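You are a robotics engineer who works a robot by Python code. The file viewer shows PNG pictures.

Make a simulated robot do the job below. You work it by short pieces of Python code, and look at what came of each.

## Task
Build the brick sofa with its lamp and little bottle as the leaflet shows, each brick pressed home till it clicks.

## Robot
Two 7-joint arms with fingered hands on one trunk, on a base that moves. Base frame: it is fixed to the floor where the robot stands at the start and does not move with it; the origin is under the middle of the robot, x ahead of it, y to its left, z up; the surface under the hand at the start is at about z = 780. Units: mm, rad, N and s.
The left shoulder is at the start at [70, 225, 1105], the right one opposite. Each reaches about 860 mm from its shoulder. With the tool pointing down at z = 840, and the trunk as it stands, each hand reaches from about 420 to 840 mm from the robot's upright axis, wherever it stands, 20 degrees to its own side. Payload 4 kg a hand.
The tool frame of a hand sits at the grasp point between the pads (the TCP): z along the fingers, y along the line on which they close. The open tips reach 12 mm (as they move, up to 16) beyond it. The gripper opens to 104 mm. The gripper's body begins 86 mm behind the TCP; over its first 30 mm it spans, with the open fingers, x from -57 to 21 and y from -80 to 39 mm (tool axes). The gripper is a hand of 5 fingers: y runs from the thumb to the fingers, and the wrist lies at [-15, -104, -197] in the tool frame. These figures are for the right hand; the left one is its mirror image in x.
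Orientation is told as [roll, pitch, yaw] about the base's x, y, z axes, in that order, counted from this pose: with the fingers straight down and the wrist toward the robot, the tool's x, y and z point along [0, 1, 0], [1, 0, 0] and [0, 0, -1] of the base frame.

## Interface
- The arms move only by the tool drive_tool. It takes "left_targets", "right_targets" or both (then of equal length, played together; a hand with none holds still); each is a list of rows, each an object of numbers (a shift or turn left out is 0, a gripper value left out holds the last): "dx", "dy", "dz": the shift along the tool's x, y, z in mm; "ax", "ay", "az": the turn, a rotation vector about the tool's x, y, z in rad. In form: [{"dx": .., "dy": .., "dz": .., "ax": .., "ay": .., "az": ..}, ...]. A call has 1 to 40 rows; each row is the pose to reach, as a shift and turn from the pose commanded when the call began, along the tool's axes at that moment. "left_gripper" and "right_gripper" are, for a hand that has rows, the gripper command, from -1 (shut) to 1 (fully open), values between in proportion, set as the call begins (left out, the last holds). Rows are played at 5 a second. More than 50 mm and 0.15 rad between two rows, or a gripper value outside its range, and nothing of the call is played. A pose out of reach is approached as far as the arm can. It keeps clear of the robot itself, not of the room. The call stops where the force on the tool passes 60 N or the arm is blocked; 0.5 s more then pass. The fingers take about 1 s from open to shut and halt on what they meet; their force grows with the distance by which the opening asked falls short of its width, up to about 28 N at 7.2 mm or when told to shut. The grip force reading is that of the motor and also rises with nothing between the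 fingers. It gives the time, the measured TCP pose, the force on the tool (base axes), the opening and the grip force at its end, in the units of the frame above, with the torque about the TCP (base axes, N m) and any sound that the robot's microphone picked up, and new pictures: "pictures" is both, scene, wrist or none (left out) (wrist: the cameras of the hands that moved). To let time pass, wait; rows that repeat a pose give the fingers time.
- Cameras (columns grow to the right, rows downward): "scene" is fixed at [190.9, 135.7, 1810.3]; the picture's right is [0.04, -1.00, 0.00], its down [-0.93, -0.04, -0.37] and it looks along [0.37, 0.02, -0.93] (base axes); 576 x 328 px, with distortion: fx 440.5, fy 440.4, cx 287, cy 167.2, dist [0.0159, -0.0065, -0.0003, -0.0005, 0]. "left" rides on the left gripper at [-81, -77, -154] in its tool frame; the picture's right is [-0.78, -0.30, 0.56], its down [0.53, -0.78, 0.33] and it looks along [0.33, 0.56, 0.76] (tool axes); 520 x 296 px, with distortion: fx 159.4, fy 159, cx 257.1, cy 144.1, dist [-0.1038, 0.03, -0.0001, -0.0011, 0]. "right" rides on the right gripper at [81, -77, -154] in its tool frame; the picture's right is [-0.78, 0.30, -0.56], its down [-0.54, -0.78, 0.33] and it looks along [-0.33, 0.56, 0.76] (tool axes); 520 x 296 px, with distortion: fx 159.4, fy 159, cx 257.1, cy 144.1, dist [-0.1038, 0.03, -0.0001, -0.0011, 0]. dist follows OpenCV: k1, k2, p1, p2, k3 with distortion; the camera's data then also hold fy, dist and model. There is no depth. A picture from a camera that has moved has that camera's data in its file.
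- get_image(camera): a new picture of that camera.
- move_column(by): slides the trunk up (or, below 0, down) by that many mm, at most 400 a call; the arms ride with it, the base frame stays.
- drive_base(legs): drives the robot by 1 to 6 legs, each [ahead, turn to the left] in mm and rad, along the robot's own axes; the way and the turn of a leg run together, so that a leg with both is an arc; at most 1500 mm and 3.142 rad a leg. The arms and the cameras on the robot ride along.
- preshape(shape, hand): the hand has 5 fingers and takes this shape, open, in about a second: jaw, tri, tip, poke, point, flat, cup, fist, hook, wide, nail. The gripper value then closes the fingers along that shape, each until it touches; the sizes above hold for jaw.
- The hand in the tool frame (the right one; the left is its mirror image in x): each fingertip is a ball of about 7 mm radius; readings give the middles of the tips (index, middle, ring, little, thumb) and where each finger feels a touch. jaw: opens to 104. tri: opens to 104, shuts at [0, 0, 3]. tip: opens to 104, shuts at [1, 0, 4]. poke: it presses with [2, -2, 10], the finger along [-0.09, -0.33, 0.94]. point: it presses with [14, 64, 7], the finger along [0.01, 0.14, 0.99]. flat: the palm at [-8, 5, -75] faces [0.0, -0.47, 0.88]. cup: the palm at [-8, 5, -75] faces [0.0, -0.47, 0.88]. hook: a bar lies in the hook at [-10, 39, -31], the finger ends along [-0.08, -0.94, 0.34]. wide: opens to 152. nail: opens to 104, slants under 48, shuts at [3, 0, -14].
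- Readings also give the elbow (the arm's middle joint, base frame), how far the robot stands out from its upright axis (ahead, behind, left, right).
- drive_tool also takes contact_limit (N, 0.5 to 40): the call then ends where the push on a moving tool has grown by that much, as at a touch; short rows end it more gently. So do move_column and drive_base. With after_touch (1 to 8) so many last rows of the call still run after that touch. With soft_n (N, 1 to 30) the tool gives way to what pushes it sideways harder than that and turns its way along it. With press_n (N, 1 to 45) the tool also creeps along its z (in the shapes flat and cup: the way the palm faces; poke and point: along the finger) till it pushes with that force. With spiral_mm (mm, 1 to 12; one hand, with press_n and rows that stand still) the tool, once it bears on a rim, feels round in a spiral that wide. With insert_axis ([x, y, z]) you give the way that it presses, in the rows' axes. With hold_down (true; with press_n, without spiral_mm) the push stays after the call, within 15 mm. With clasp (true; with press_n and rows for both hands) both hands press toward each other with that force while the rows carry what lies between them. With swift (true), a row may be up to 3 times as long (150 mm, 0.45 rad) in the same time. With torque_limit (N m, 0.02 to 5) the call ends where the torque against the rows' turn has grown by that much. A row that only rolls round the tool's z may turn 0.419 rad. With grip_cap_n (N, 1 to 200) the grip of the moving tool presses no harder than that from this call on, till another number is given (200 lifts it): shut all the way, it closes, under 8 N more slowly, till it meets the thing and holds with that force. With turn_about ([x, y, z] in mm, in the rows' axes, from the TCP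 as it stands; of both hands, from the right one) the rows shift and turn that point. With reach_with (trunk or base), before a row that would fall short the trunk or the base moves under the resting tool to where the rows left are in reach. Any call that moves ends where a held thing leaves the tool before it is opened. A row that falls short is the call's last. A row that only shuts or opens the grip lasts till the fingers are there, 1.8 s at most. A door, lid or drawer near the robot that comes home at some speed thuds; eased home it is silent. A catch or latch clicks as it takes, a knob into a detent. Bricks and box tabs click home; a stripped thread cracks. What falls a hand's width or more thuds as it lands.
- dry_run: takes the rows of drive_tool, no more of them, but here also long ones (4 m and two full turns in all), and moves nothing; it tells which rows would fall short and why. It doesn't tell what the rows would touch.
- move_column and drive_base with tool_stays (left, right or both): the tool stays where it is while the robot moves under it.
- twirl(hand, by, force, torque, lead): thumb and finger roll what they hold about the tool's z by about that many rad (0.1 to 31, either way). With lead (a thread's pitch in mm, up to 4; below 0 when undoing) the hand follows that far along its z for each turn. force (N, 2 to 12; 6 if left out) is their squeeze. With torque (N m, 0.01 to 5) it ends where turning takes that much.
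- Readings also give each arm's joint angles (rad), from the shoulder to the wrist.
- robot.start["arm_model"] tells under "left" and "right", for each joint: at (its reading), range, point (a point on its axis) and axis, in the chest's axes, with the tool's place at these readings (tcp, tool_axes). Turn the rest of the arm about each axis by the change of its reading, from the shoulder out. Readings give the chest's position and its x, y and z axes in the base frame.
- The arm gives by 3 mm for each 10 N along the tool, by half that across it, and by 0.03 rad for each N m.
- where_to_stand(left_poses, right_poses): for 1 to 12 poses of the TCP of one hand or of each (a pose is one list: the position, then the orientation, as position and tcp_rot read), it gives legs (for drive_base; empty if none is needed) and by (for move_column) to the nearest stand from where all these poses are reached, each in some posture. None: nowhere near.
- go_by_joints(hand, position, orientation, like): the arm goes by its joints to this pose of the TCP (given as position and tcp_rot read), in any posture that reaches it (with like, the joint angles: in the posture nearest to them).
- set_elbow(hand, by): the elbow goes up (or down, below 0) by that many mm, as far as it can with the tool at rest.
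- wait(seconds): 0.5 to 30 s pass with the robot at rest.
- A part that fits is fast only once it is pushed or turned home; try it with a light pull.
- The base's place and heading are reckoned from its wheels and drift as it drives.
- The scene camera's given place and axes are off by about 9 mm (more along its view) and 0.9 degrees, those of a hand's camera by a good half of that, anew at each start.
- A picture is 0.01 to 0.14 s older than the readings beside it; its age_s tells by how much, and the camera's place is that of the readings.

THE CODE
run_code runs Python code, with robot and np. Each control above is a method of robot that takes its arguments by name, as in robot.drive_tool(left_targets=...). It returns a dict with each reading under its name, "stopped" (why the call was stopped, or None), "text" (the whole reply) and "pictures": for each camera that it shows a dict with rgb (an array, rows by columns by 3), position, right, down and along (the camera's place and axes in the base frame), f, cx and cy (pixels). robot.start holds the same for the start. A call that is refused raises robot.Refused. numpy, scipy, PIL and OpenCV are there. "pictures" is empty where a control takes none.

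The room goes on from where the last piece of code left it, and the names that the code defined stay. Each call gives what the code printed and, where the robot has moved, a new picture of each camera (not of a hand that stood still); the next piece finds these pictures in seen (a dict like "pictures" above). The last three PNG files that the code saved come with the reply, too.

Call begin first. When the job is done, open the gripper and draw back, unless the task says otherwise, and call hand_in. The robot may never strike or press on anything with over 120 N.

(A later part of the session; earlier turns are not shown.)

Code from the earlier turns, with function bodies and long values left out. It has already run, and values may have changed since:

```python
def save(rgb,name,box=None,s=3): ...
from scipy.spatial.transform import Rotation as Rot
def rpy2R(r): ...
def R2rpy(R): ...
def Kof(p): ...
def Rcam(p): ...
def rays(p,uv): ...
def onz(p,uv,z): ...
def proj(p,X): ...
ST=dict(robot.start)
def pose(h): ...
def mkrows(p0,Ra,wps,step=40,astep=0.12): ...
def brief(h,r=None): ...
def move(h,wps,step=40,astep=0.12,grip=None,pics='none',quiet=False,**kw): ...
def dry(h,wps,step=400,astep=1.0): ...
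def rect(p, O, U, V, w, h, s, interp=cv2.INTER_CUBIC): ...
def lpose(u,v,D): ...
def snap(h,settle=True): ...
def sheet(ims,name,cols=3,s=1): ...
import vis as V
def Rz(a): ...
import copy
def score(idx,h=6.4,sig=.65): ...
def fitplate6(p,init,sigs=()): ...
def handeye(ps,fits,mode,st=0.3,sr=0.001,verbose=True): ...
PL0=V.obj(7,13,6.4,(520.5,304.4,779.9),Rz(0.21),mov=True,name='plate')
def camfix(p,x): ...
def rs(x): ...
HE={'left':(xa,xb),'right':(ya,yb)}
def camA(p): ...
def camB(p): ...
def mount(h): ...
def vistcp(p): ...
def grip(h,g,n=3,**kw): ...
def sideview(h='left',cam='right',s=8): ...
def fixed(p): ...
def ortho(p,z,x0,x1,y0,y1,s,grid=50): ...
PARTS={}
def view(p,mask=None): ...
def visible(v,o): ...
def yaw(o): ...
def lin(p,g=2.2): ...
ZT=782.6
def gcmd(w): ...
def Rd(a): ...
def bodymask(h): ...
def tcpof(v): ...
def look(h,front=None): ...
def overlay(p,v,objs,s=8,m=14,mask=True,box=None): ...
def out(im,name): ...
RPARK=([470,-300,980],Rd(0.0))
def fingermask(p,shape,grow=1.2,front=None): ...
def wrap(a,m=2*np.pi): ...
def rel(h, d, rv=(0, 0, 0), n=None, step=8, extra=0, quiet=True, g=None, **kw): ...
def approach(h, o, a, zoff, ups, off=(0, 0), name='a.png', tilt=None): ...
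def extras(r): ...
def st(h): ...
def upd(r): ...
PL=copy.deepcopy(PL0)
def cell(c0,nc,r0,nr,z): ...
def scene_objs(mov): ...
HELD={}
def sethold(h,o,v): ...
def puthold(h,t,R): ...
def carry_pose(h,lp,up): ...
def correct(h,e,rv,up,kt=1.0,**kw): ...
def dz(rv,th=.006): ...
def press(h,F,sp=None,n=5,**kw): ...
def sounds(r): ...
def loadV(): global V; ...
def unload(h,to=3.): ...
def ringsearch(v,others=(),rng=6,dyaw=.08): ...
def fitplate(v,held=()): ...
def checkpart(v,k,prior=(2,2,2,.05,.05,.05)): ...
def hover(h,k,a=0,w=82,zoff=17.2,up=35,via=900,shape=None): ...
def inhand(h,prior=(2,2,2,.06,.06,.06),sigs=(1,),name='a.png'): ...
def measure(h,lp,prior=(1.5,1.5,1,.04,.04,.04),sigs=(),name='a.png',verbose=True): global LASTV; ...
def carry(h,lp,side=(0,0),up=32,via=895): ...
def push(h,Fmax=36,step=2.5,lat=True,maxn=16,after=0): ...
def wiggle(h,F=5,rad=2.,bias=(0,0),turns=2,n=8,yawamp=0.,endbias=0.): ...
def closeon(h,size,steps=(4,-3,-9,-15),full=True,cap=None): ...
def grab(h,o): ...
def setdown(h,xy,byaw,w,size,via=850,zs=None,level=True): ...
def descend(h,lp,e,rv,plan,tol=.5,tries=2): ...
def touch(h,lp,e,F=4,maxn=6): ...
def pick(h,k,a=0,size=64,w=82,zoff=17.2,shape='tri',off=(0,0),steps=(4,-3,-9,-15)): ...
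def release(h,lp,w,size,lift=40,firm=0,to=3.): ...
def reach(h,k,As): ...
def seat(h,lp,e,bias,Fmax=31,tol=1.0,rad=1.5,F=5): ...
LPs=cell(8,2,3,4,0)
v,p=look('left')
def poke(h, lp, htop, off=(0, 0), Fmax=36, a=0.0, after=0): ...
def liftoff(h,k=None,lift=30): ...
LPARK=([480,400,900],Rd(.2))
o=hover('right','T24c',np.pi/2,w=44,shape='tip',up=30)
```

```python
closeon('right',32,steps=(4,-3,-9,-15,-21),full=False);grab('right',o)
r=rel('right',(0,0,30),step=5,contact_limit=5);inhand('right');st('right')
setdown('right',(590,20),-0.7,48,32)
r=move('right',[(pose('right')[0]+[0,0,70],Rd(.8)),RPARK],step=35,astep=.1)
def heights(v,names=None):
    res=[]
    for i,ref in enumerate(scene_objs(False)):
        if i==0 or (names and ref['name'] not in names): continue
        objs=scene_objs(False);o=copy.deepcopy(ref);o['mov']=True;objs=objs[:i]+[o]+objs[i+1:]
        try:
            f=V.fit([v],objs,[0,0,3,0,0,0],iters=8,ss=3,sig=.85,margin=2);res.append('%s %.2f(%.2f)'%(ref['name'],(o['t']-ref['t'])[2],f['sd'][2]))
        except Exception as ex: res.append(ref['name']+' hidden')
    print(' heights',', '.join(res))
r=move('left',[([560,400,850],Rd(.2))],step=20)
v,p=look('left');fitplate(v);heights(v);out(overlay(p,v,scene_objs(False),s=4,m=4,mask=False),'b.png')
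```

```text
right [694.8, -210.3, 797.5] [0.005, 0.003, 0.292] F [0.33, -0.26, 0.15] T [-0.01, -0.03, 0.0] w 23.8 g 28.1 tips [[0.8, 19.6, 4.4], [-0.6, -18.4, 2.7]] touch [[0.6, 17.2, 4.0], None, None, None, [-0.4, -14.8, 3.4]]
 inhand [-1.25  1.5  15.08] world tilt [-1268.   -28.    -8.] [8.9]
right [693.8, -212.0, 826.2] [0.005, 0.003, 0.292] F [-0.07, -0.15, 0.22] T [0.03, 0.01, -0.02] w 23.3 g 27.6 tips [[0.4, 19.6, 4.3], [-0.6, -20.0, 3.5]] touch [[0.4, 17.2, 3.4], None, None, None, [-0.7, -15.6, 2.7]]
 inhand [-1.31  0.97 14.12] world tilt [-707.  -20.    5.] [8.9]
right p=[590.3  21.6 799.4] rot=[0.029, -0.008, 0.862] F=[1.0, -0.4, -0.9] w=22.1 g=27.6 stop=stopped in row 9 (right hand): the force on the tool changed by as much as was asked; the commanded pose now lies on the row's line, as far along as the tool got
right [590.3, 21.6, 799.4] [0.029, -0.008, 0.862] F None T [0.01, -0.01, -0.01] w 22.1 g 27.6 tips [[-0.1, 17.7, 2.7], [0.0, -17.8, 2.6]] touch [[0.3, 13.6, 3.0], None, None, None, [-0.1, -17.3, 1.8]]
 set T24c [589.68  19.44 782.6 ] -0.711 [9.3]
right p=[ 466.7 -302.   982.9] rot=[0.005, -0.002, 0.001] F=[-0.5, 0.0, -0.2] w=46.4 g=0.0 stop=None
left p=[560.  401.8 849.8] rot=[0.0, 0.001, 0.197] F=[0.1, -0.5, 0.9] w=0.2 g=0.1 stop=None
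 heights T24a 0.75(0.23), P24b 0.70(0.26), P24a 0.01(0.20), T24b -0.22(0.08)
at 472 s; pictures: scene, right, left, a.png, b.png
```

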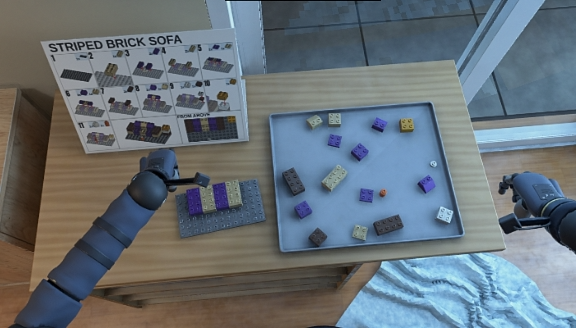

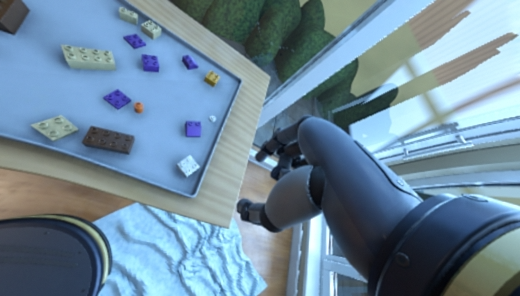

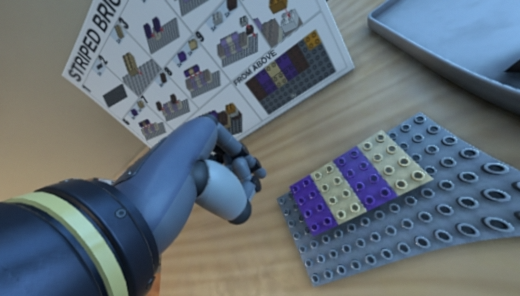

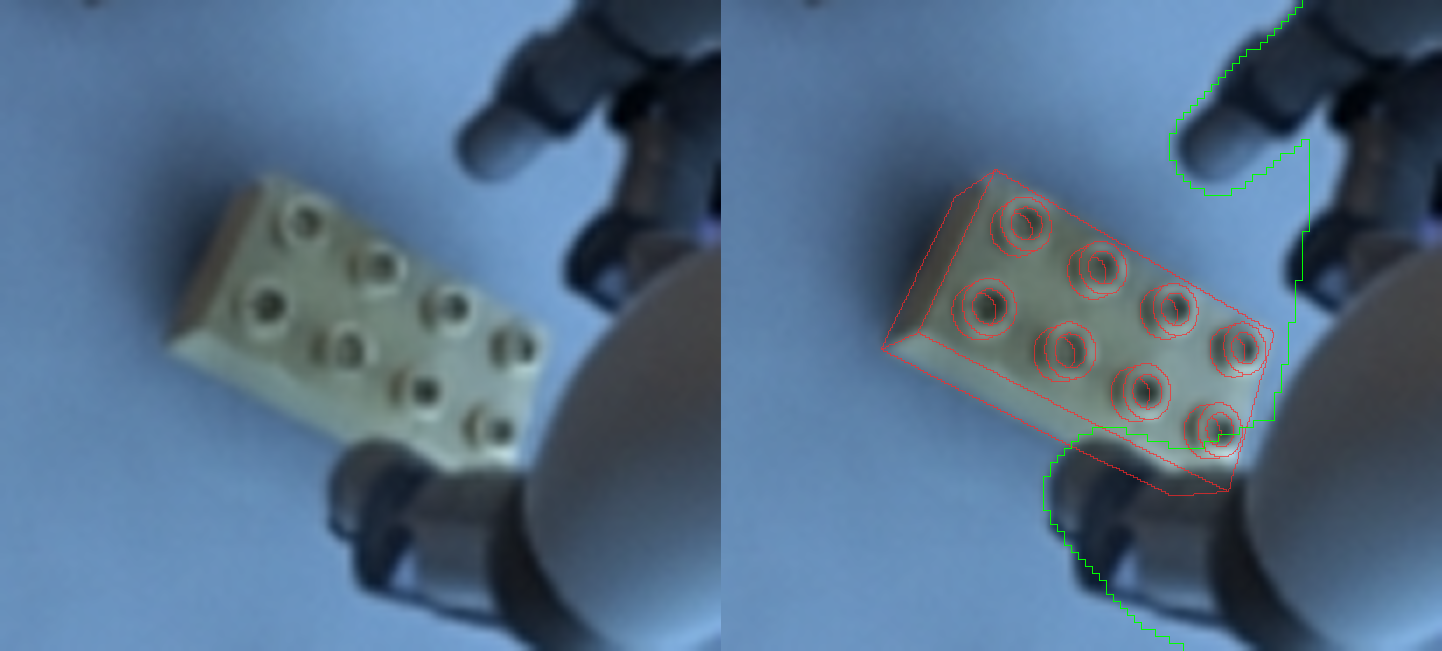

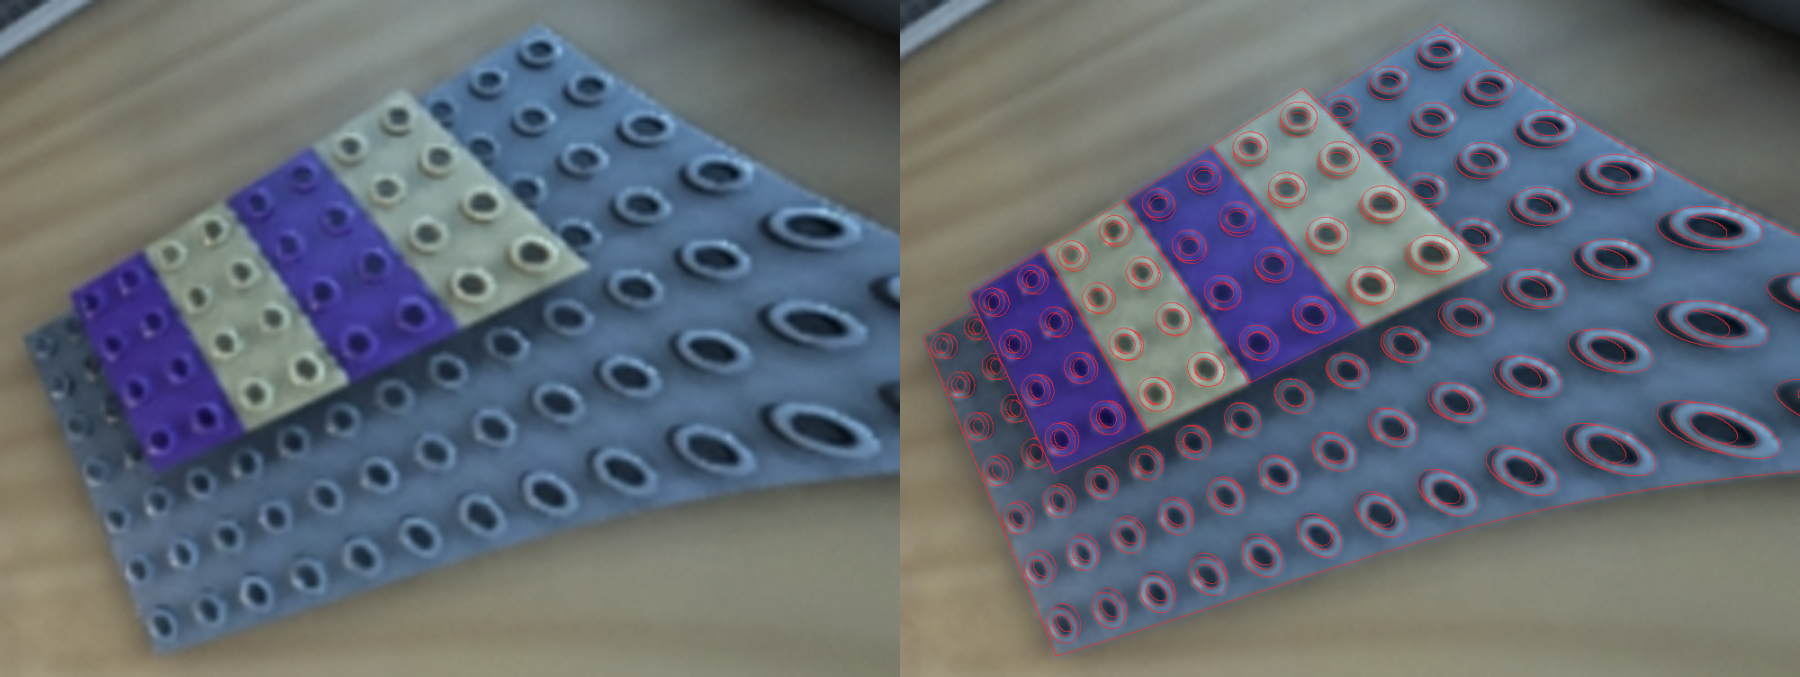

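```python
BIAS=np.array([0.4,0.6,0])
def seat(h,lp,e,bias,Fmax=27,tol=.8,rad=1.8,F=4):
    e,rv=touch(h,lp,e,F=3.5)
    r=wiggle(h,F,rad,bias,endbias=.3,turns=2);hd=r.get('heard')
    e,rv=measure(h,lp,prior=(2,2,1.5,.05,.05,.05))
    if np.abs((e-BIAS)[:2]).max()<tol and not hd:
        hd=push(h,Fmax=Fmax);e,rv=measure(h,lp,prior=(2,2,2.5,.05,.05,.05))
    st(h);return hd,e,rv
o=pick('left','T24c',zoff=18)
LPs=cell(0,2,3,4,0)
e,rv=carry('left',LPs,(0,3))
e,rv=descend('left',LPs,e,rv,[(0,2.5,26),(0,2,13),(0,0,7)])
hd,e,rv=seat('left',LPs,e,(0,-1.3))
```

```text
left p=[588.4  17.3 837.7] rot=[0.0, -0.002, -0.708] F=[-0.7, -0.9, -0.9] w=83.0 g=0.0 stop=None
 part [590.12  17.28 782.6 ] -0.718 [11.5] move [  2.29   0.4  -22.56] [ 3.58 -0.46 -7.33]
 part [591.3   17.63 782.6 ] -0.717 [10.7] move [  1.4    0.57 -13.55] [ 3.01 -2.63  0.57]
 part [589.3   16.82 782.6 ] -0.716 [10.5] move [-1.01 -1.41  1.63] [ 4.33 -1.12  2.27]
left [590.9, 17.5, 801.4] [-0.004, -0.002, -0.718] F [0.04, -0.03, -0.13] T [-0.05, -0.02, -0.02] w 51.6 g 27.8 tips [[-7.9, 36.0, 4.6], [9.3, 36.0, 3.9], [0.2, -35.6, 2.8]] touch [[-8.4, 31.6, 4.0], [9.4, 30.9, 3.9], None, None, [0.8, -31.4, 3.0]]
 inhand [ 0.8   1.73 17.41] world tilt [-712.   -8.  -20.] [10.]
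left [590.5, 16.5, 826.2] [-0.004, -0.002, -0.718] F [-0.54, -0.08, -0.11] T [-0.01, -0.02, 0.01] w 51.6 g 28.4 tips [[-7.9, 36.0, 4.6], [9.3, 36.0, 3.9], [0.2, -35.6, 2.8]] touch [[-8.3, 32.1, 4.1], [8.4, 31.2, 4.7], None, None, [0.4, -31.9, 2.8]]
 pl [508.5 300.2 780.2] 0.232 [ 9.3 10.5] inh [ 0.9  1.3 16.3] ERR [ 0.31  4.89 35.05] rot [30. -2. 14.] F [ 0.  -0.1 -0.5]
 pl [508.3 300.5 779.4] 0.234 [10.8 11.9] inh [ 1.   1.2 16.2] ERR [-0.14  4.2  25.05] rot [12.  7.  6.] F [-0.   0.5  0.2]
 pl [508.7 300.6 779.2] 0.234 [10.4 11.1] inh [ 0.3  1.  15.7] ERR [-0.11  1.09 14.2 ] rot [-1. -2. -2.] F [ 0.4 -0.3 -0.1]
 pl [508.9 300.1 778.8] 0.234 [10.1 10.5] inh [ 0.   0.6 15.5] ERR [0.64 1.65 7.01] rot [-5.  8.  1.] F [-0.1  0.4  0.3]
 pl [508.5 300.6 779.9] 0.234 [10.  10.2] inh [-0.4  0.5 15. ] ERR [0.39 0.33 6.09] rot [-10.   4.  -2.] F [-0.2 -0.2  0. ]
 pl [508.1 300.8 779.6] 0.233 [9.2 9.1] inh [-0.1  0.3 15. ] ERR [0.34 0.36 5.81] rot [-5. 16.  2.] F [-0.8  0.4  4.2]
wiggle {} [512.5, 392.0, 805.8] [-0.015, -0.004, 0.221] [1.3, -1.0, 3.3]
 pl [509.8 301.1 779.6] 0.231 [10. 10.] inh [-0.1  0.2 14.9] ERR [-0.65 -0.81  4.85] rot [ 5. 16. -1.] F [ 1.2 -1.2  3.6]
left [512.4, 392.1, 805.8] [-0.015, -0.004, 0.221] F [1.15, -1.25, 3.57] T [-0.03, 0.03, 0.03] w 51.1 g 27.7 tips [[-7.9, 36.0, 4.6], [8.8, 35.7, 2.6], [0.8, -35.3, 3.3]] touch [[-8.2, 32.5, 3.8], [9.1, 32.2, 3.2], None, None, [1.1, -31.4, 2.9]]
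at 511 s; pictures: scene, left, a.png
```

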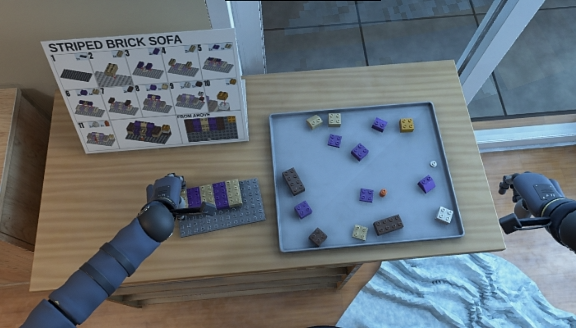

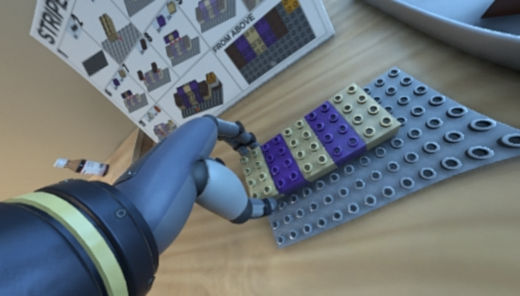

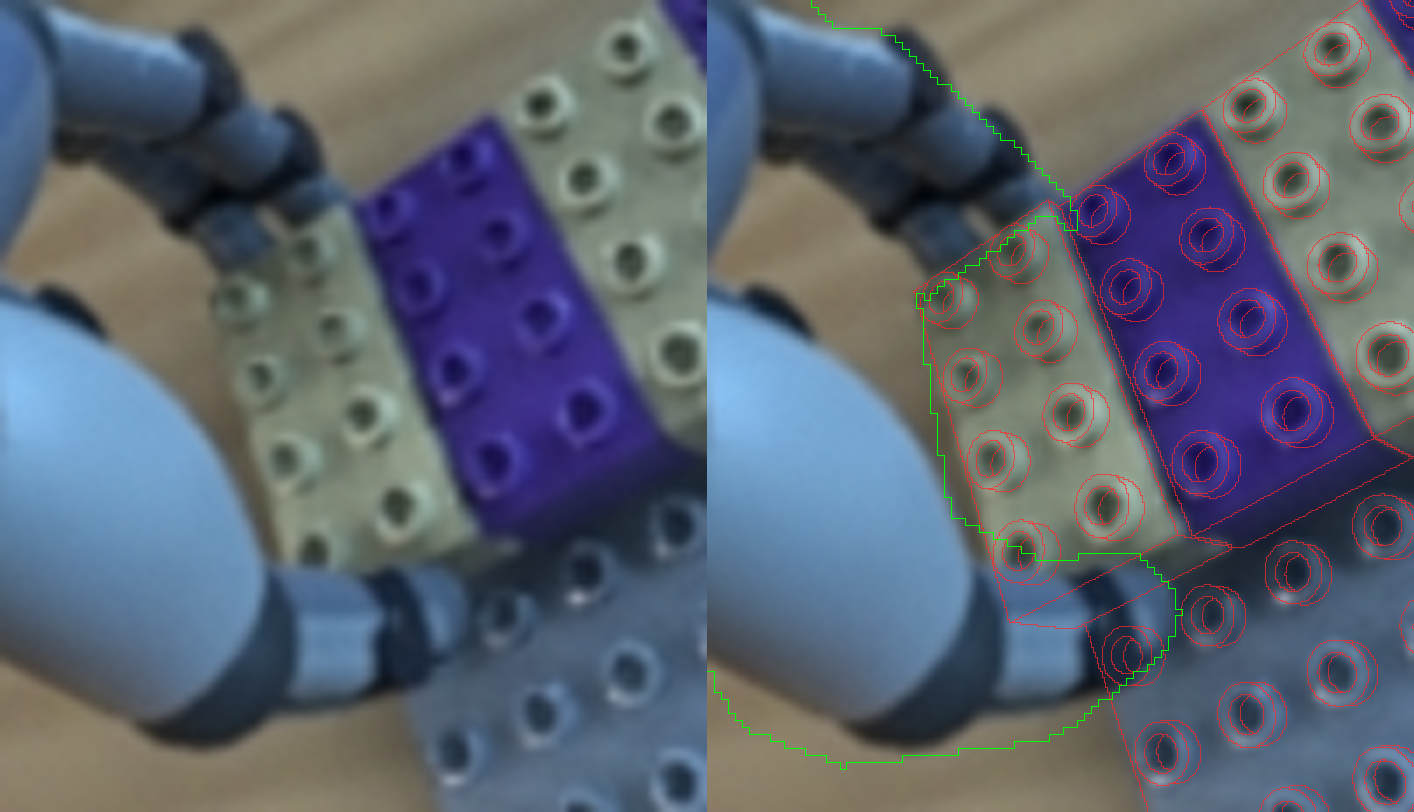

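```python
hd=push('left',Fmax=27);e,rv=measure('left',LPs,prior=(2,2,2.5,.05,.05,.05));st('left')
```

```text
push z/F 805.5/7 804.7/10 804.2/14 804.6/16 804.1/19 801.6/20 801.5/23 801.3/28 heard: None F [-0.63, 1.39, 27.96] T [-0.04, 0.38, 0.06]
 pl [510.9 300.4 779.3] 0.234 [9.9 8.8] inh [ 1.4  1.2 14.9] ERR [0.86 0.03 0.95] rot [ 16. -30. -14.] F [-0.8  1.2 27.3]
left [513.6, 390.2, 801.3] [-0.015, -0.011, 0.226] F [-0.84, 1.18, 27.31] T [-0.05, 0.44, 0.06] w 51.1 g 28.3 tips [[-7.9, 34.4, 4.0], [8.8, 35.3, 3.6], [1.1, -36.7, 3.0]] touch [[-8.6, 30.7, 4.4], [8.8, 31.1, 3.3], None, None, [2.7, -35.7, 5.4]]
at 517 s; pictures: scene, left, a.png
```

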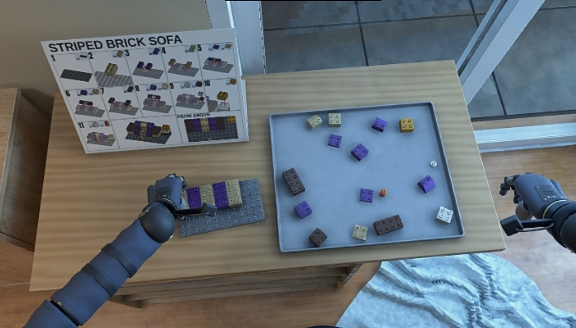

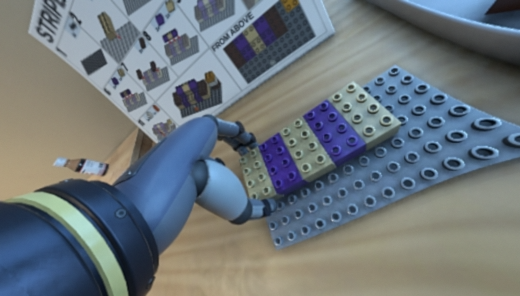

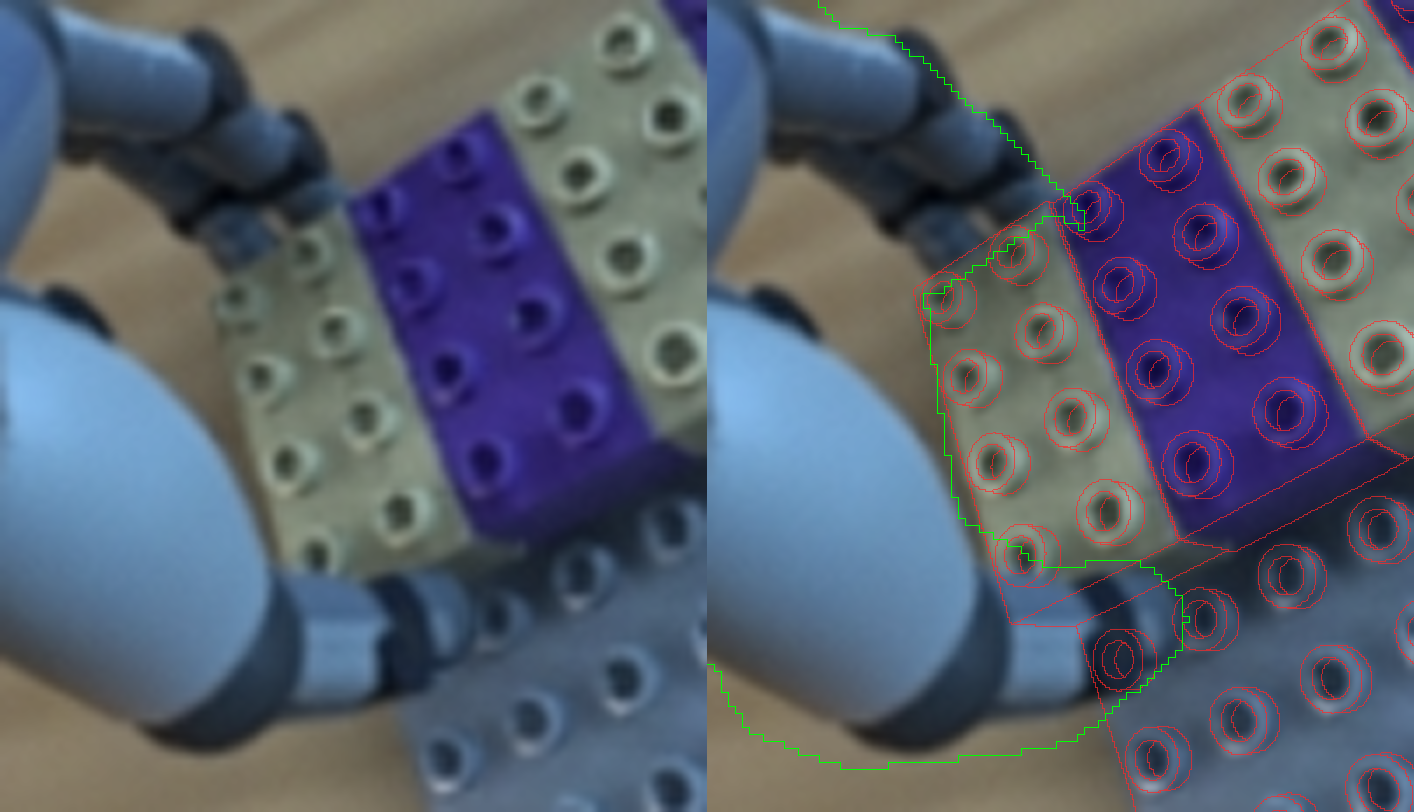

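```python
def fingerpress(h,lp,htop,k,off=(0,0),Fmax=40,after=0):
    if ST[h+'_shape']!='poke': upd(robot.preshape(shape='poke',hand=h))
    r=move(h,[(PL['t']+PL['R']@(lp+np.r_[off,htop+10+22]),Rd(yaw(PL)))],step=10,quiet=True)
    hd=poke(h,lp,htop,off=off,Fmax=Fmax,after=after);st(h);liftoff(h,k);return hd
release('left',LPs,82,64,to=2)
hd=fingerpress('left',LPs,19.2,'T24c',off=(14,0))
```

```text
unloaded [512.8, 392.0, 803.7] [1.7, -0.2, 1.5] [0.01, -0.08, 0.03]
left [510.7, 391.9, 801.7] [-0.014, -0.003, 0.225] F [0.24, 0.4, 0.0] T [-0.01, -0.01, -0.01] w 83.7 g 0.1 tips [[-8.9, 48.0, 4.3], [8.3, 48.7, 3.4], [-0.4, -48.3, 3.5]] touch None
 plate [509.19 302.14 779.78] 0.233 [8.8]
 check T24c [-0.11 -0.64  1.2 ] [ -5. -10.  -2.] [8.4] sd [0.18 0.31 0.59]
 tip off [ 0.26 -0.15  0.96]
left [525.3, 398.0, 817.6] [-0.003, 0.003, 0.233] F None T [-0.04, -0.05, -0.03] w 0.0 g 0.1 tips [[-2.5, 0.5, 3.2], [-6.3, -3.1, -40.9]] touch [[-5.1, 2.9, 11.1], None, None, None, None]
push z/F 817.6/6 818.2/10 817.7/13 815.4/16 816.1/19 815.9/22 816.7/27 815.5/30* heard: click F [-2.19, 0.91, 29.91] T [-0.13, -0.05, 0.01]
left [527.1, 399.2, 815.5] [-0.012, -0.019, 0.234] F [-2.19, 0.91, 29.91] T [-0.13, -0.05, 0.01] w 0.0 g 0.1 tips [[-2.1, -1.1, 1.3], [-6.3, -3.1, -40.9]] touch [[-4.9, 0.8, 10.1], None, None, None, None]
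unloaded [524.4, 398.9, 817.7] [0.5, 1.1, -0.6] [0.07, -0.01, 0.01]
 plate [510.68 302.71 779.66] 0.226
 check T24c [ 0.15 -0.16  0.33] [13. -6. -0.] [8.4] sd [0.15 0.33 0.64]
at 549 s; pictures: scene, left, a.png, b.png
```

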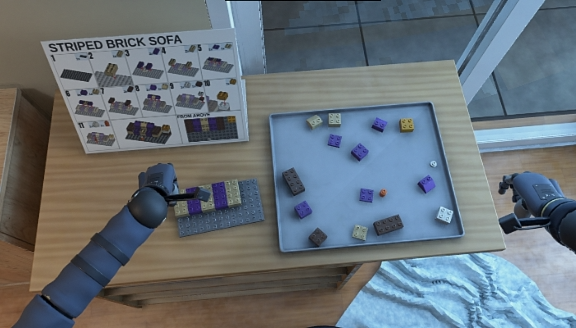

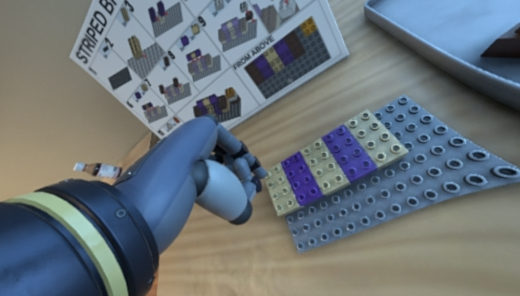

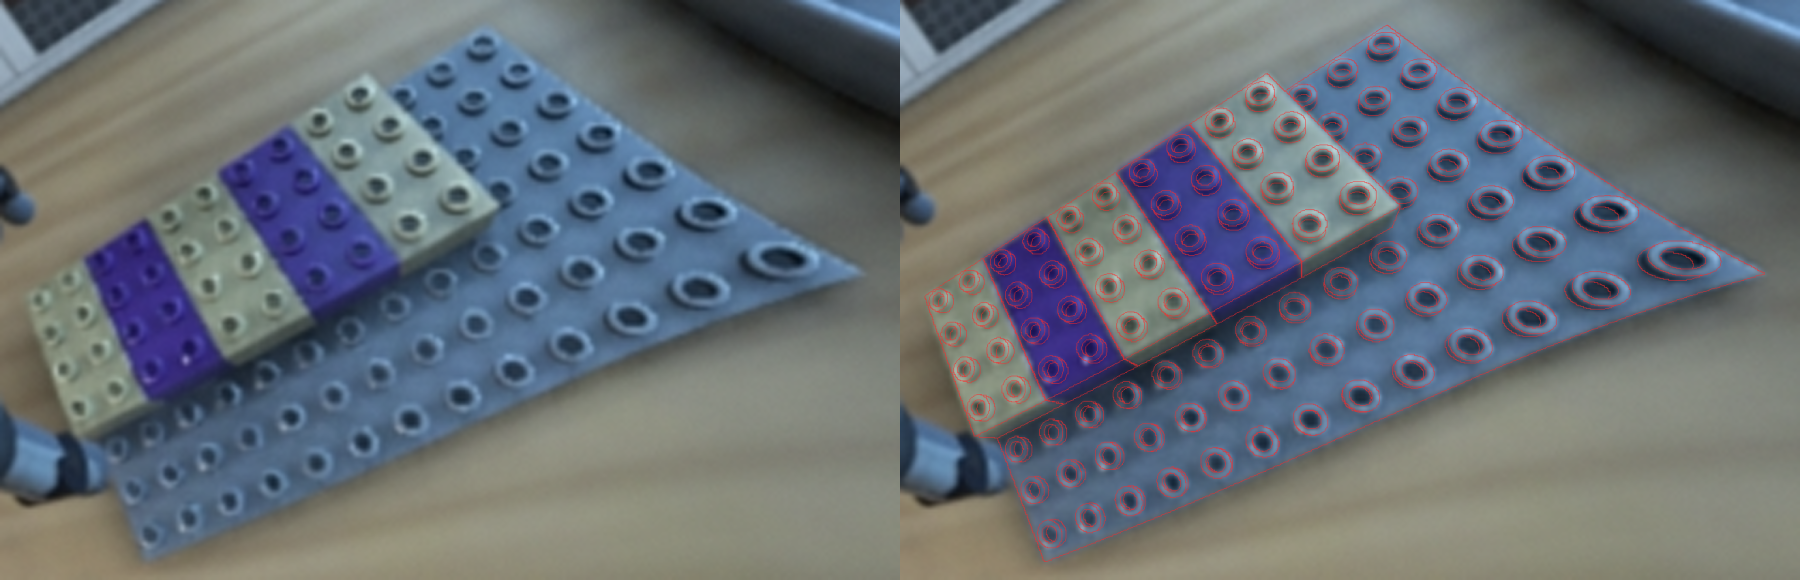

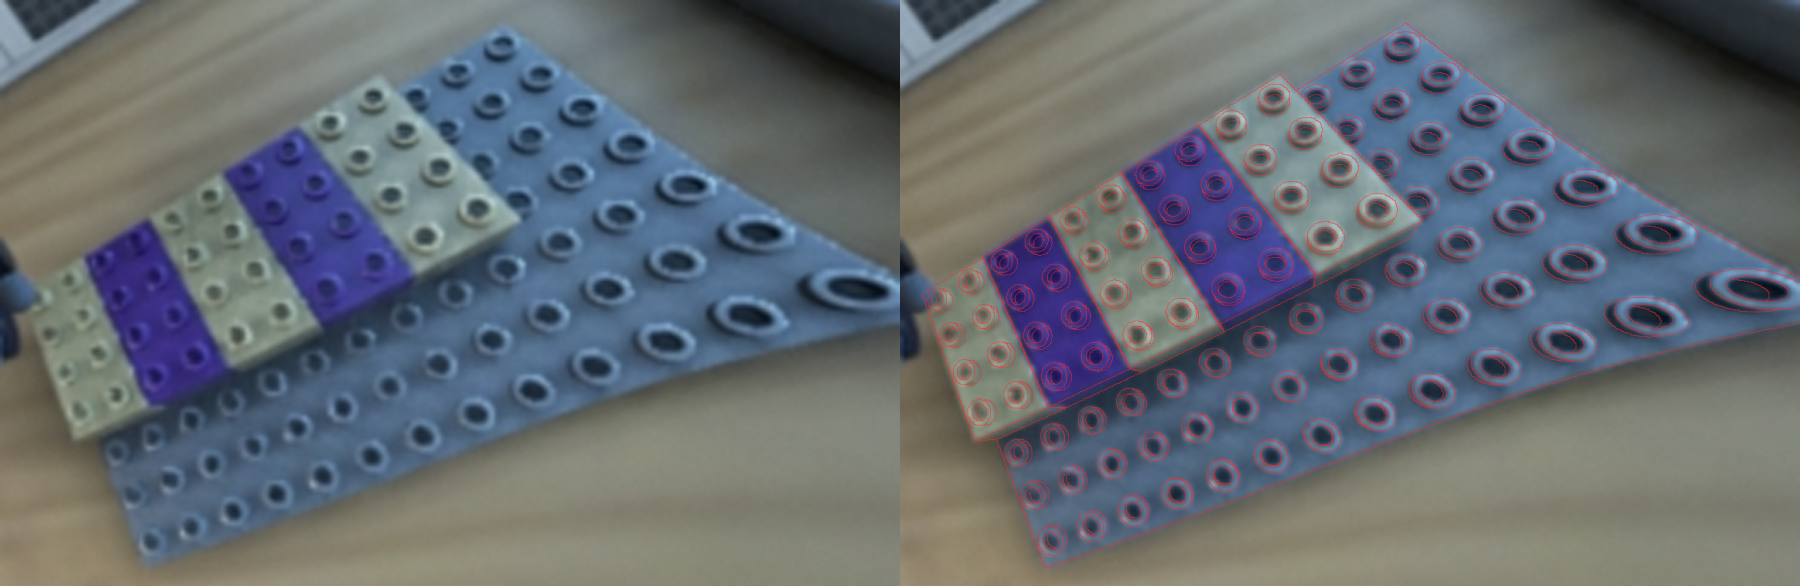

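```python
o=hover('left','Ppb',0,w=43,zoff=-4,up=40,shape='nail');upd(robot.wait(seconds=.5));st('left')
d=approach('left',o,0,-4,[14,3,None]);st('left')
```

```text
left p=[549.  -62.1 818.3] rot=[-0.005, -0.004, -0.139] F=[1.1, 0.0, 0.4] w=43.8 g=0.1 stop=None
left [549.0, -62.0, 818.5] [-0.005, -0.004, -0.139] F [0.14, 0.02, 0.03] T [-0.02, 0.0, 0.04] w 43.8 g 0.1 tips [[-1.2, 28.9, -13.7], [-1.1, -28.9, -15.3]] touch None
 part [549.53 -60.71 782.6 ] -0.15 [9.5] move [  1.08   1.01 -26.12] [  5.52   3.24 -10.84]
 part [549.97 -60.74 782.6 ] -0.136 [8.9] move [ -0.66  -0.31 -12.18] [ 4.53 -3.68 12.12]
 part [548.86 -61.1  782.6 ] -0.144 [6.9] move [ 0.04 -1.98 -1.76] [-3.96 -6.5  -4.34]
left [549.3, -59.0, 780.6] [0.003, 0.007, -0.14] F [0.39, -0.12, 0.3] T [-0.01, 0.0, 0.0] w 43.8 g 0.1 tips [[-1.2, 28.9, -13.7], [-1.1, -28.9, -15.3]] touch None
at 560 s; pictures: scene, left, a.png
```

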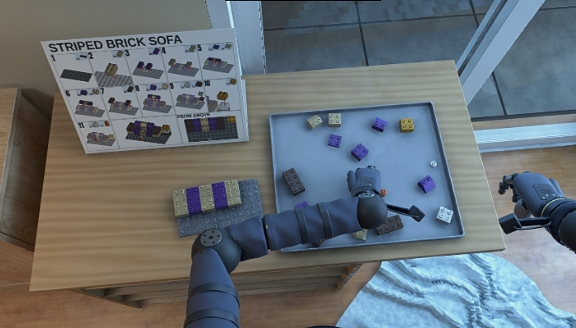

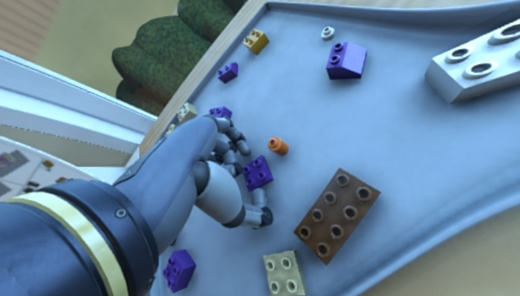

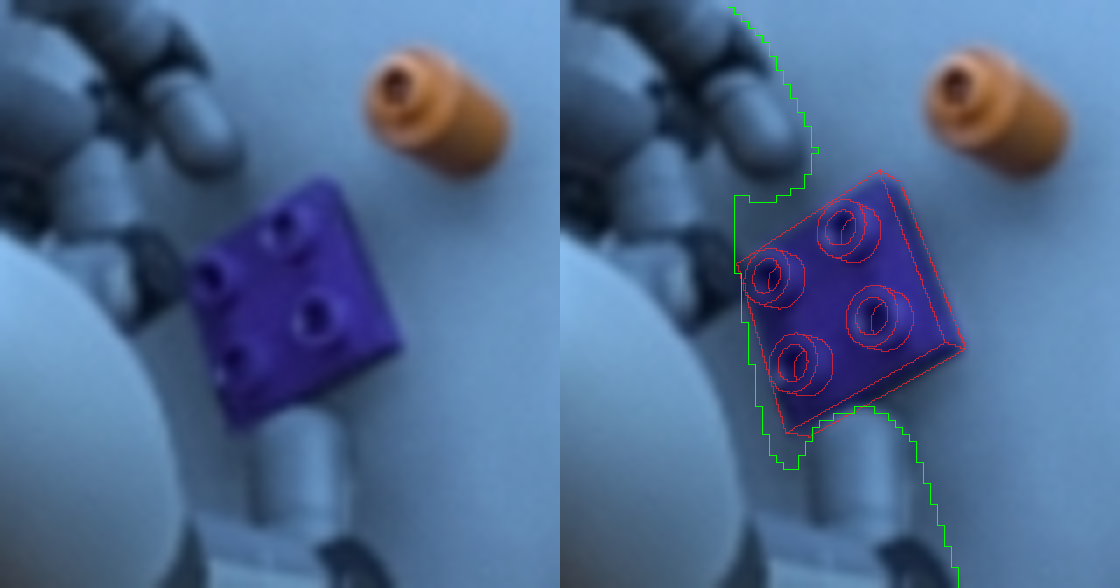

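```python
def gz(h,names,refit=False):
    # TCP height by the camera, from tray parts
    v,p=look(h);os_=[PARTS[k] for k in names]
    if refit:
        for q in os_: q['t'][2]=ZT;V.fit([v],[q],[3,3,0,0,0,.08 if q['nx']>1 else 0],iters=8,sigs=(1,),ss=3,ground=0,sig=.85)
    cp=[copy.deepcopy(q) for q in os_];f=V.fit([v],cp,[3,3,3,0,0,.005],iters=8,sigs=(1,),ss=2,sig=.85)
    return tcpof(v)[0]-(cp[0]['t']-os_[0]['t'])
for i in range(6):
    r=rel('left',(0,0,-1.5),n=1,extra=2);print(ST['left_position'],ST['left_mean force'],ST.get('left_touch'))
    if ST['left_mean force'][2]>1.5: break
ref=['B24b','Tp','Psb','Or']
print(gz('left',ref,True),gz('left',ref));st('left')
```

```text
[550.0, -59.9, 780.0] [0.05, 0.16, -0.07] None
[549.8, -59.9, 779.5] [-0.14, -0.38, 0.17] None
[551.2, -59.5, 777.6] [0.3, 0.29, 1.16] None
[550.8, -59.3, 777.5] [0.75, 0.3, 4.35] [[-4.9, 25.1, -6.8], None, None, None, None]
[550.1  -59.28 777.36] [550.1  -59.22 777.3 ]
left [550.7, -59.0, 777.5] [0.002, -0.001, -0.138] F [0.19, 0.65, 4.85] T [-0.04, -0.07, 0.04] w 43.3 g 0.1 tips [[-1.2, 28.9, -13.7], [-1.1, -28.9, -15.3]] touch [[-5.0, 25.8, -7.8], None, None, None, None]
at 564 s; pictures: scene, left
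```

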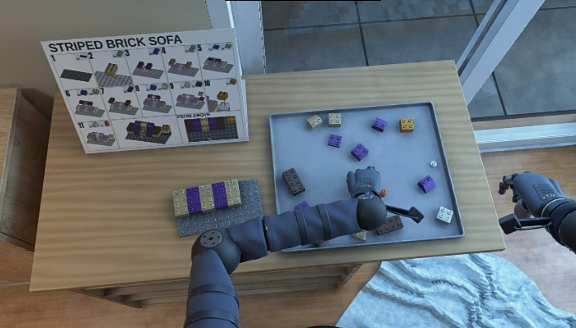

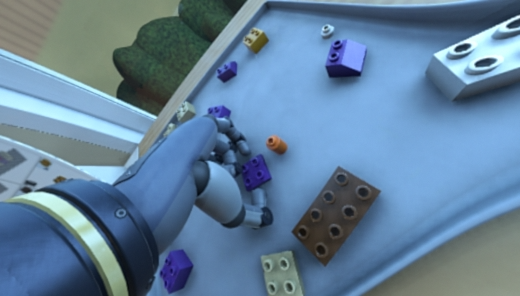

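```python
HE['left'][1][2][:]+=[-.5,-1.0,-1.4];HE['right'][1][2][:]+=[0,0,-1.4]
for h,dv in (('left',[-.5,-1.0,-1.4]),('right',[0,0,-1.4])):
    RM,TM=mount(h);HE[h][0][0][:3]+=RM.T@np.array(dv)
ZT=784.0;PL0['t'][2]=781.0;PL['t'][2]=781.0
for q in PARTS.values(): q['t'][2]=ZT
z0=gz('left',ref,True)[2];z0=gz('left',ref)[2];print(z0)
r=rel('left',(0,0,5),n=3,extra=1)
for i in range(4):
    g=gz('left',ref);print(g-[0,0,z0],ST['left_mean force'])
    if g[2]-z0>1.9: break
    r=rel('left',(0,0,min(1.5,2.5-(g[2]-z0))),n=1,extra=1)
```

```text
777.2282367586156
[550.49 -60.3    3.35] [-0.12, 0.08, 0.03]
at 566 s; pictures: scene, left
```

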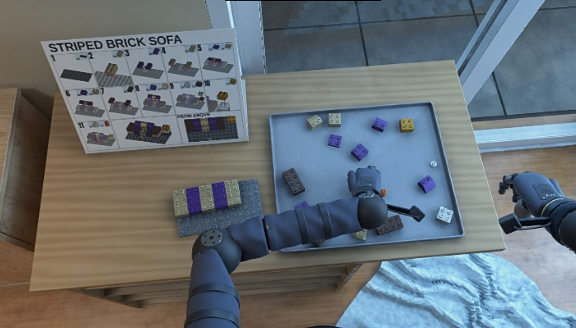

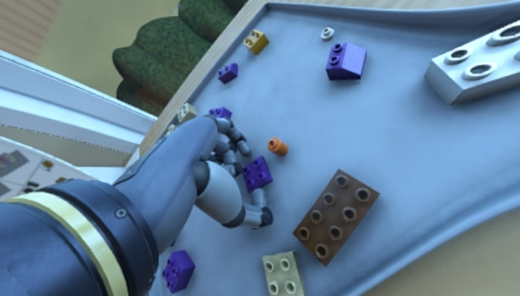

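```python
for w in (36,32,28): grip('left',gcmd(w),4,grip_cap_n=6);st('left')
grip('left',-1,8,grip_cap_n=6);upd(robot.wait(seconds=.7));st('left')
grab('left',o);print(HELD['left'][1])
r=rel('left',(0,0,12),step=3);inhand('left',prior=(2,2,2,.1,.1,.1));st('left')
```

```text
left [550.3, -60.5, 780.8] [0.003, 0.004, -0.139] F [-0.21, 0.08, -0.18] T [-0.01, 0.0, 0.0] w 36.5 g 0.1 tips [[-2.2, 26.7, -13.9], [-0.4, -25.1, -15.4]] touch None
left [550.3, -60.5, 780.8] [0.003, 0.004, -0.139] F [0.07, 0.09, -0.12] T [0.01, 0.0, -0.04] w 31.6 g 0.1 tips [[-1.9, 23.6, -13.3], [-2.2, -24.0, -14.8]] touch None
left [550.3, -60.5, 780.8] [0.003, 0.004, -0.139] F [0.0, -0.09, -0.12] T [-0.02, -0.02, -0.01] w 28.6 g 0.1 tips [[-2.6, 22.1, -13.6], [-1.4, -22.3, -15.1]] touch None
left [550.7, -61.2, 781.5] [0.003, 0.004, -0.138] F [0.3, 0.16, 1.12] T [0.0, 0.01, 0.02] w 26.3 g 6.6 tips [[-2.4, 21.7, -13.0], [-2.5, -21.9, -15.3]] touch [[-0.3, 15.5, -8.5], None, None, None, [1.6, -16.7, -8.4]]
[-1.87  1.58 -3.06]
 inhand [-2.07  0.77 -3.39] world tilt [-121.   59.   69.] [7.7]
left [550.6, -61.0, 793.4] [0.003, 0.004, -0.138] F [0.07, 0.28, 0.13] T [-0.05, -0.05, -0.01] w 26.5 g 5.9 tips [[-2.4, 21.7, -13.0], [-2.5, -21.9, -15.3]] touch [[0.8, 15.5, -8.1], None, None, None, [1.1, -16.4, -6.2]]
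at 575 s; pictures: scene, left, a.png
```

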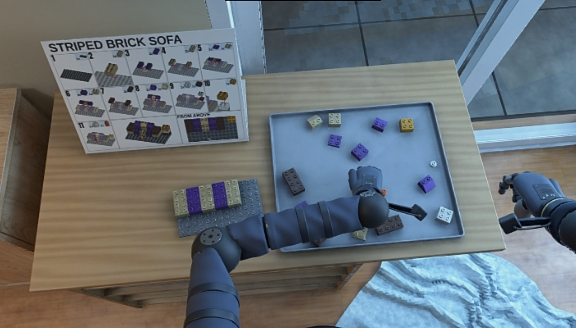

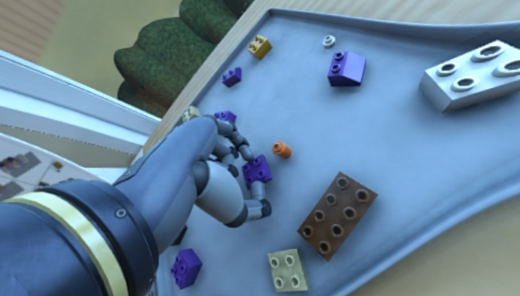

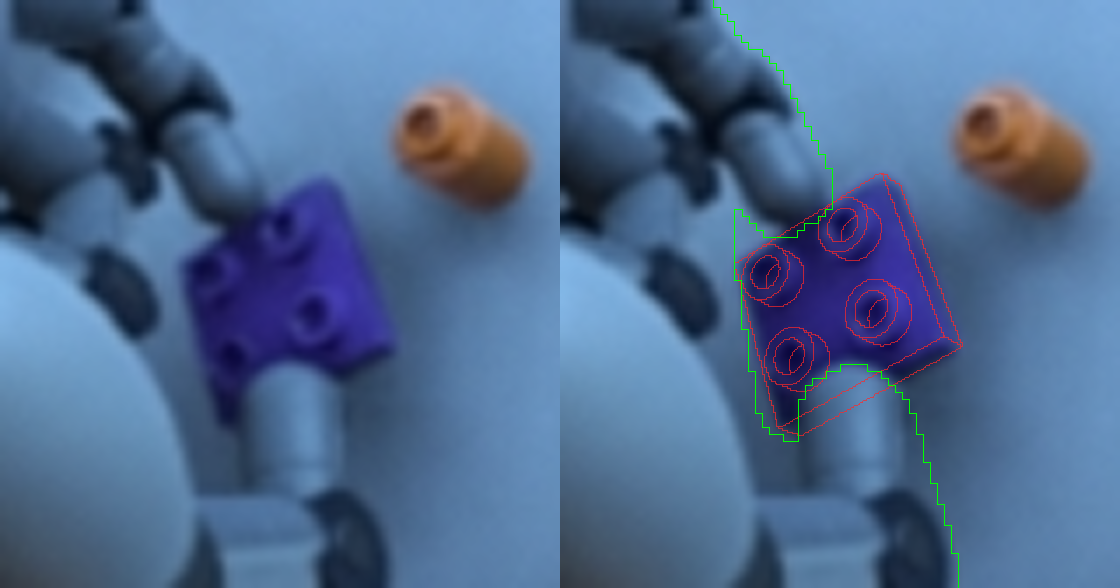

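```python
TILT=[None]
def measure(h,lp,prior=(1.5,1.5,1,.04,.04,.04),sigs=(),name='a.png',verbose=True):
    p=snap(h);v=view(lin(p));t,R=tcpof(v);o=puthold(h,t,R)
    v=v[:3]+(fingermask(p,ST[h+'_shape'],front=o),)
    f1=fitplate(v,[o])
    objs=scene_objs(False)+[o];o['mov']=True;prior=list(prior)
    if TILT[0] is not None: prior[3]=prior[4]=TILT[0];prior[2]=min(prior[2],ZPR[0])
    if o['nx']==1: prior[5]=0
    f2=V.fit([v],objs,prior,iters=8+len(sigs),sigs=sigs,ss=3,sig=.85,margin=2)
    sethold(h,o,v)
    e=PL['R'].T@(o['t']-PL['t'])-lp;rv=Rot.from_matrix(PL['R'].T@o['R']).as_rotvec()
    if o['nx']==1: 
        zz=PL['R'].T@o['R'][:,2];rv=np.cross([0,0,1],zz)
    if verbose: print(' pl',PL['t'].round(1),round(yaw(PL),3),np.array(f1['rms']+f2['rms']),'inh',HELD[h][1].round(1),'ERR',e,'rot',(rv*1000).round(0),'F',np.round(ST[h+'_mean force'],1))
    if name: out(overlay(p,v,objs,s=8,box=V.roi(p,v[1],v[2],[o],26)),name)
    global LASTV;LASTV=(v,p)
    return e,rv
ZPR=[.3];TILT[0]=.008
def relevel(h):
    o,lt,lR=HELD[h];t,R=pose(h);o=puthold(h,t,R);o['R']=Rz(yaw(o));HELD[h]=(o,lt,R.T@o['R'])
relevel('left');BIAS=np.array([0.2,0.3,0])
LPs=cell(6,2,3,2,19.2)
e,rv=carry('left',LPs,(0,0),up=22,via=870)
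e,rv=descend('left',LPs,e,rv,[(0,0,13),(0,0,7)]);st('left')
```

```text
pl [510.5 302.2 781.1] 0.225 [9.  8.2] inh [-2.8  0.9 -3.3] ERR [ 0.96 -0.42 19.62] rot [ 19.   4. -23.] F [ 0.2 -0.1 -0. ]
 pl [510.1 301.5 780.9] 0.226 [8.  6.8] inh [-2.7  0.9 -3.3] ERR [ 1.05  0.34 13.41] rot [22.  5.  3.] F [ 0.4  0.  -0. ]
 pl [509.8 301.6 780.7] 0.226 [8.  6.8] inh [-2.3  1.1 -3.2] ERR [0.18 0.42 7.38] rot [14.  5. 11.] F [-0.   0.2 -0.4]
left [518.1, 297.6, 811.0] [-0.032, 0.003, 0.23] F [-0.02, 0.19, -0.44] T [-0.01, -0.04, -0.01] w 26.7 g 6.2 tips [[-3.3, 21.3, -14.7], [-3.3, -20.7, -14.2]] touch [[1.5, 15.9, -8.3], None, None, None, [0.9, -16.2, -6.7]]
at 584 s; pictures: scene, left, a.png
```

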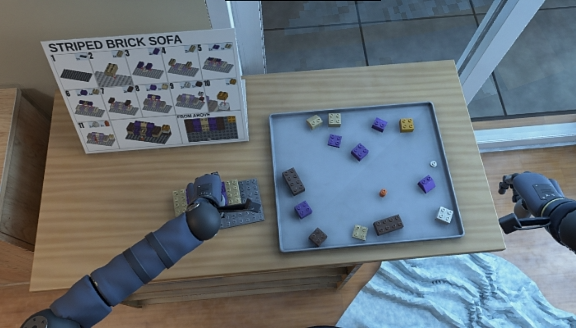

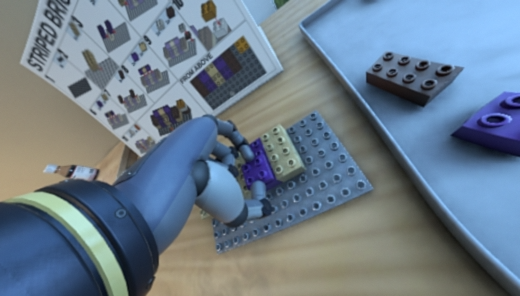

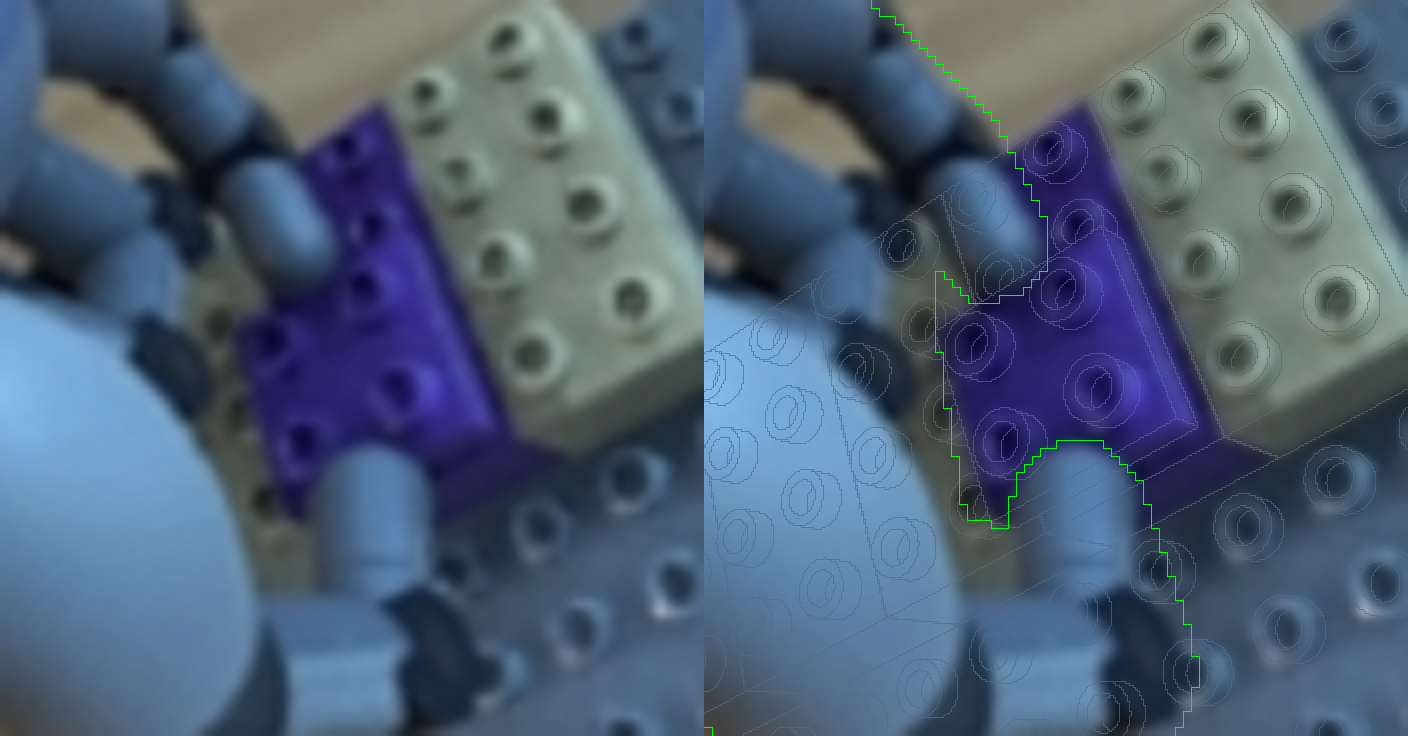

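```python
e,rv=touch('left',LPs,e,F=2.2);st('left')
r=wiggle('left',2,1.5,(0,0),turns=2)
TILT[0]=.02;ZPR[0]=.7
e,rv=measure('left',LPs);st('left')
```

```text
pl [509.5 301.3 781.6] 0.223 [8.5 6.7] inh [-1.9  1.5 -3.1] ERR [1.06 1.21 2.38] rot [20.  9.  3.] F [0.4 1.5 2. ]
left [517.9, 298.4, 806.8] [-0.029, 0.003, 0.23] F [0.44, 1.53, 2.04] T [-0.03, -0.01, 0.05] w 26.7 g 5.5 tips [[-3.3, 21.3, -14.7], [-2.8, -21.2, -14.2]] touch [[1.4, 15.0, -7.5], None, None, None, [0.6, -14.7, -7.8]]
wiggle {} [518.3, 298.2, 806.6] [-0.029, 0.002, 0.23] [1.2, 0.2, 2.1]
 pl [510.6 300.9 780.4] 0.218 [7.  4.5] inh [-0.6  2.5 -2.5] ERR [1.51 2.25 1.46] rot [40. 36.  4.] F [ 1.1 -0.4  2. ]
left [518.8, 297.4, 804.7] [-0.029, 0.003, 0.23] F [1.07, -0.45, 1.98] T [0.03, -0.03, -0.02] w 27.0 g 6.2 tips [[-1.8, 21.2, -14.2], [-2.8, -21.2, -14.2]] touch [[1.2, 17.6, -8.5], None, None, None, [0.9, -15.2, -8.1]]
at 591 s; pictures: scene, left, a.png
```

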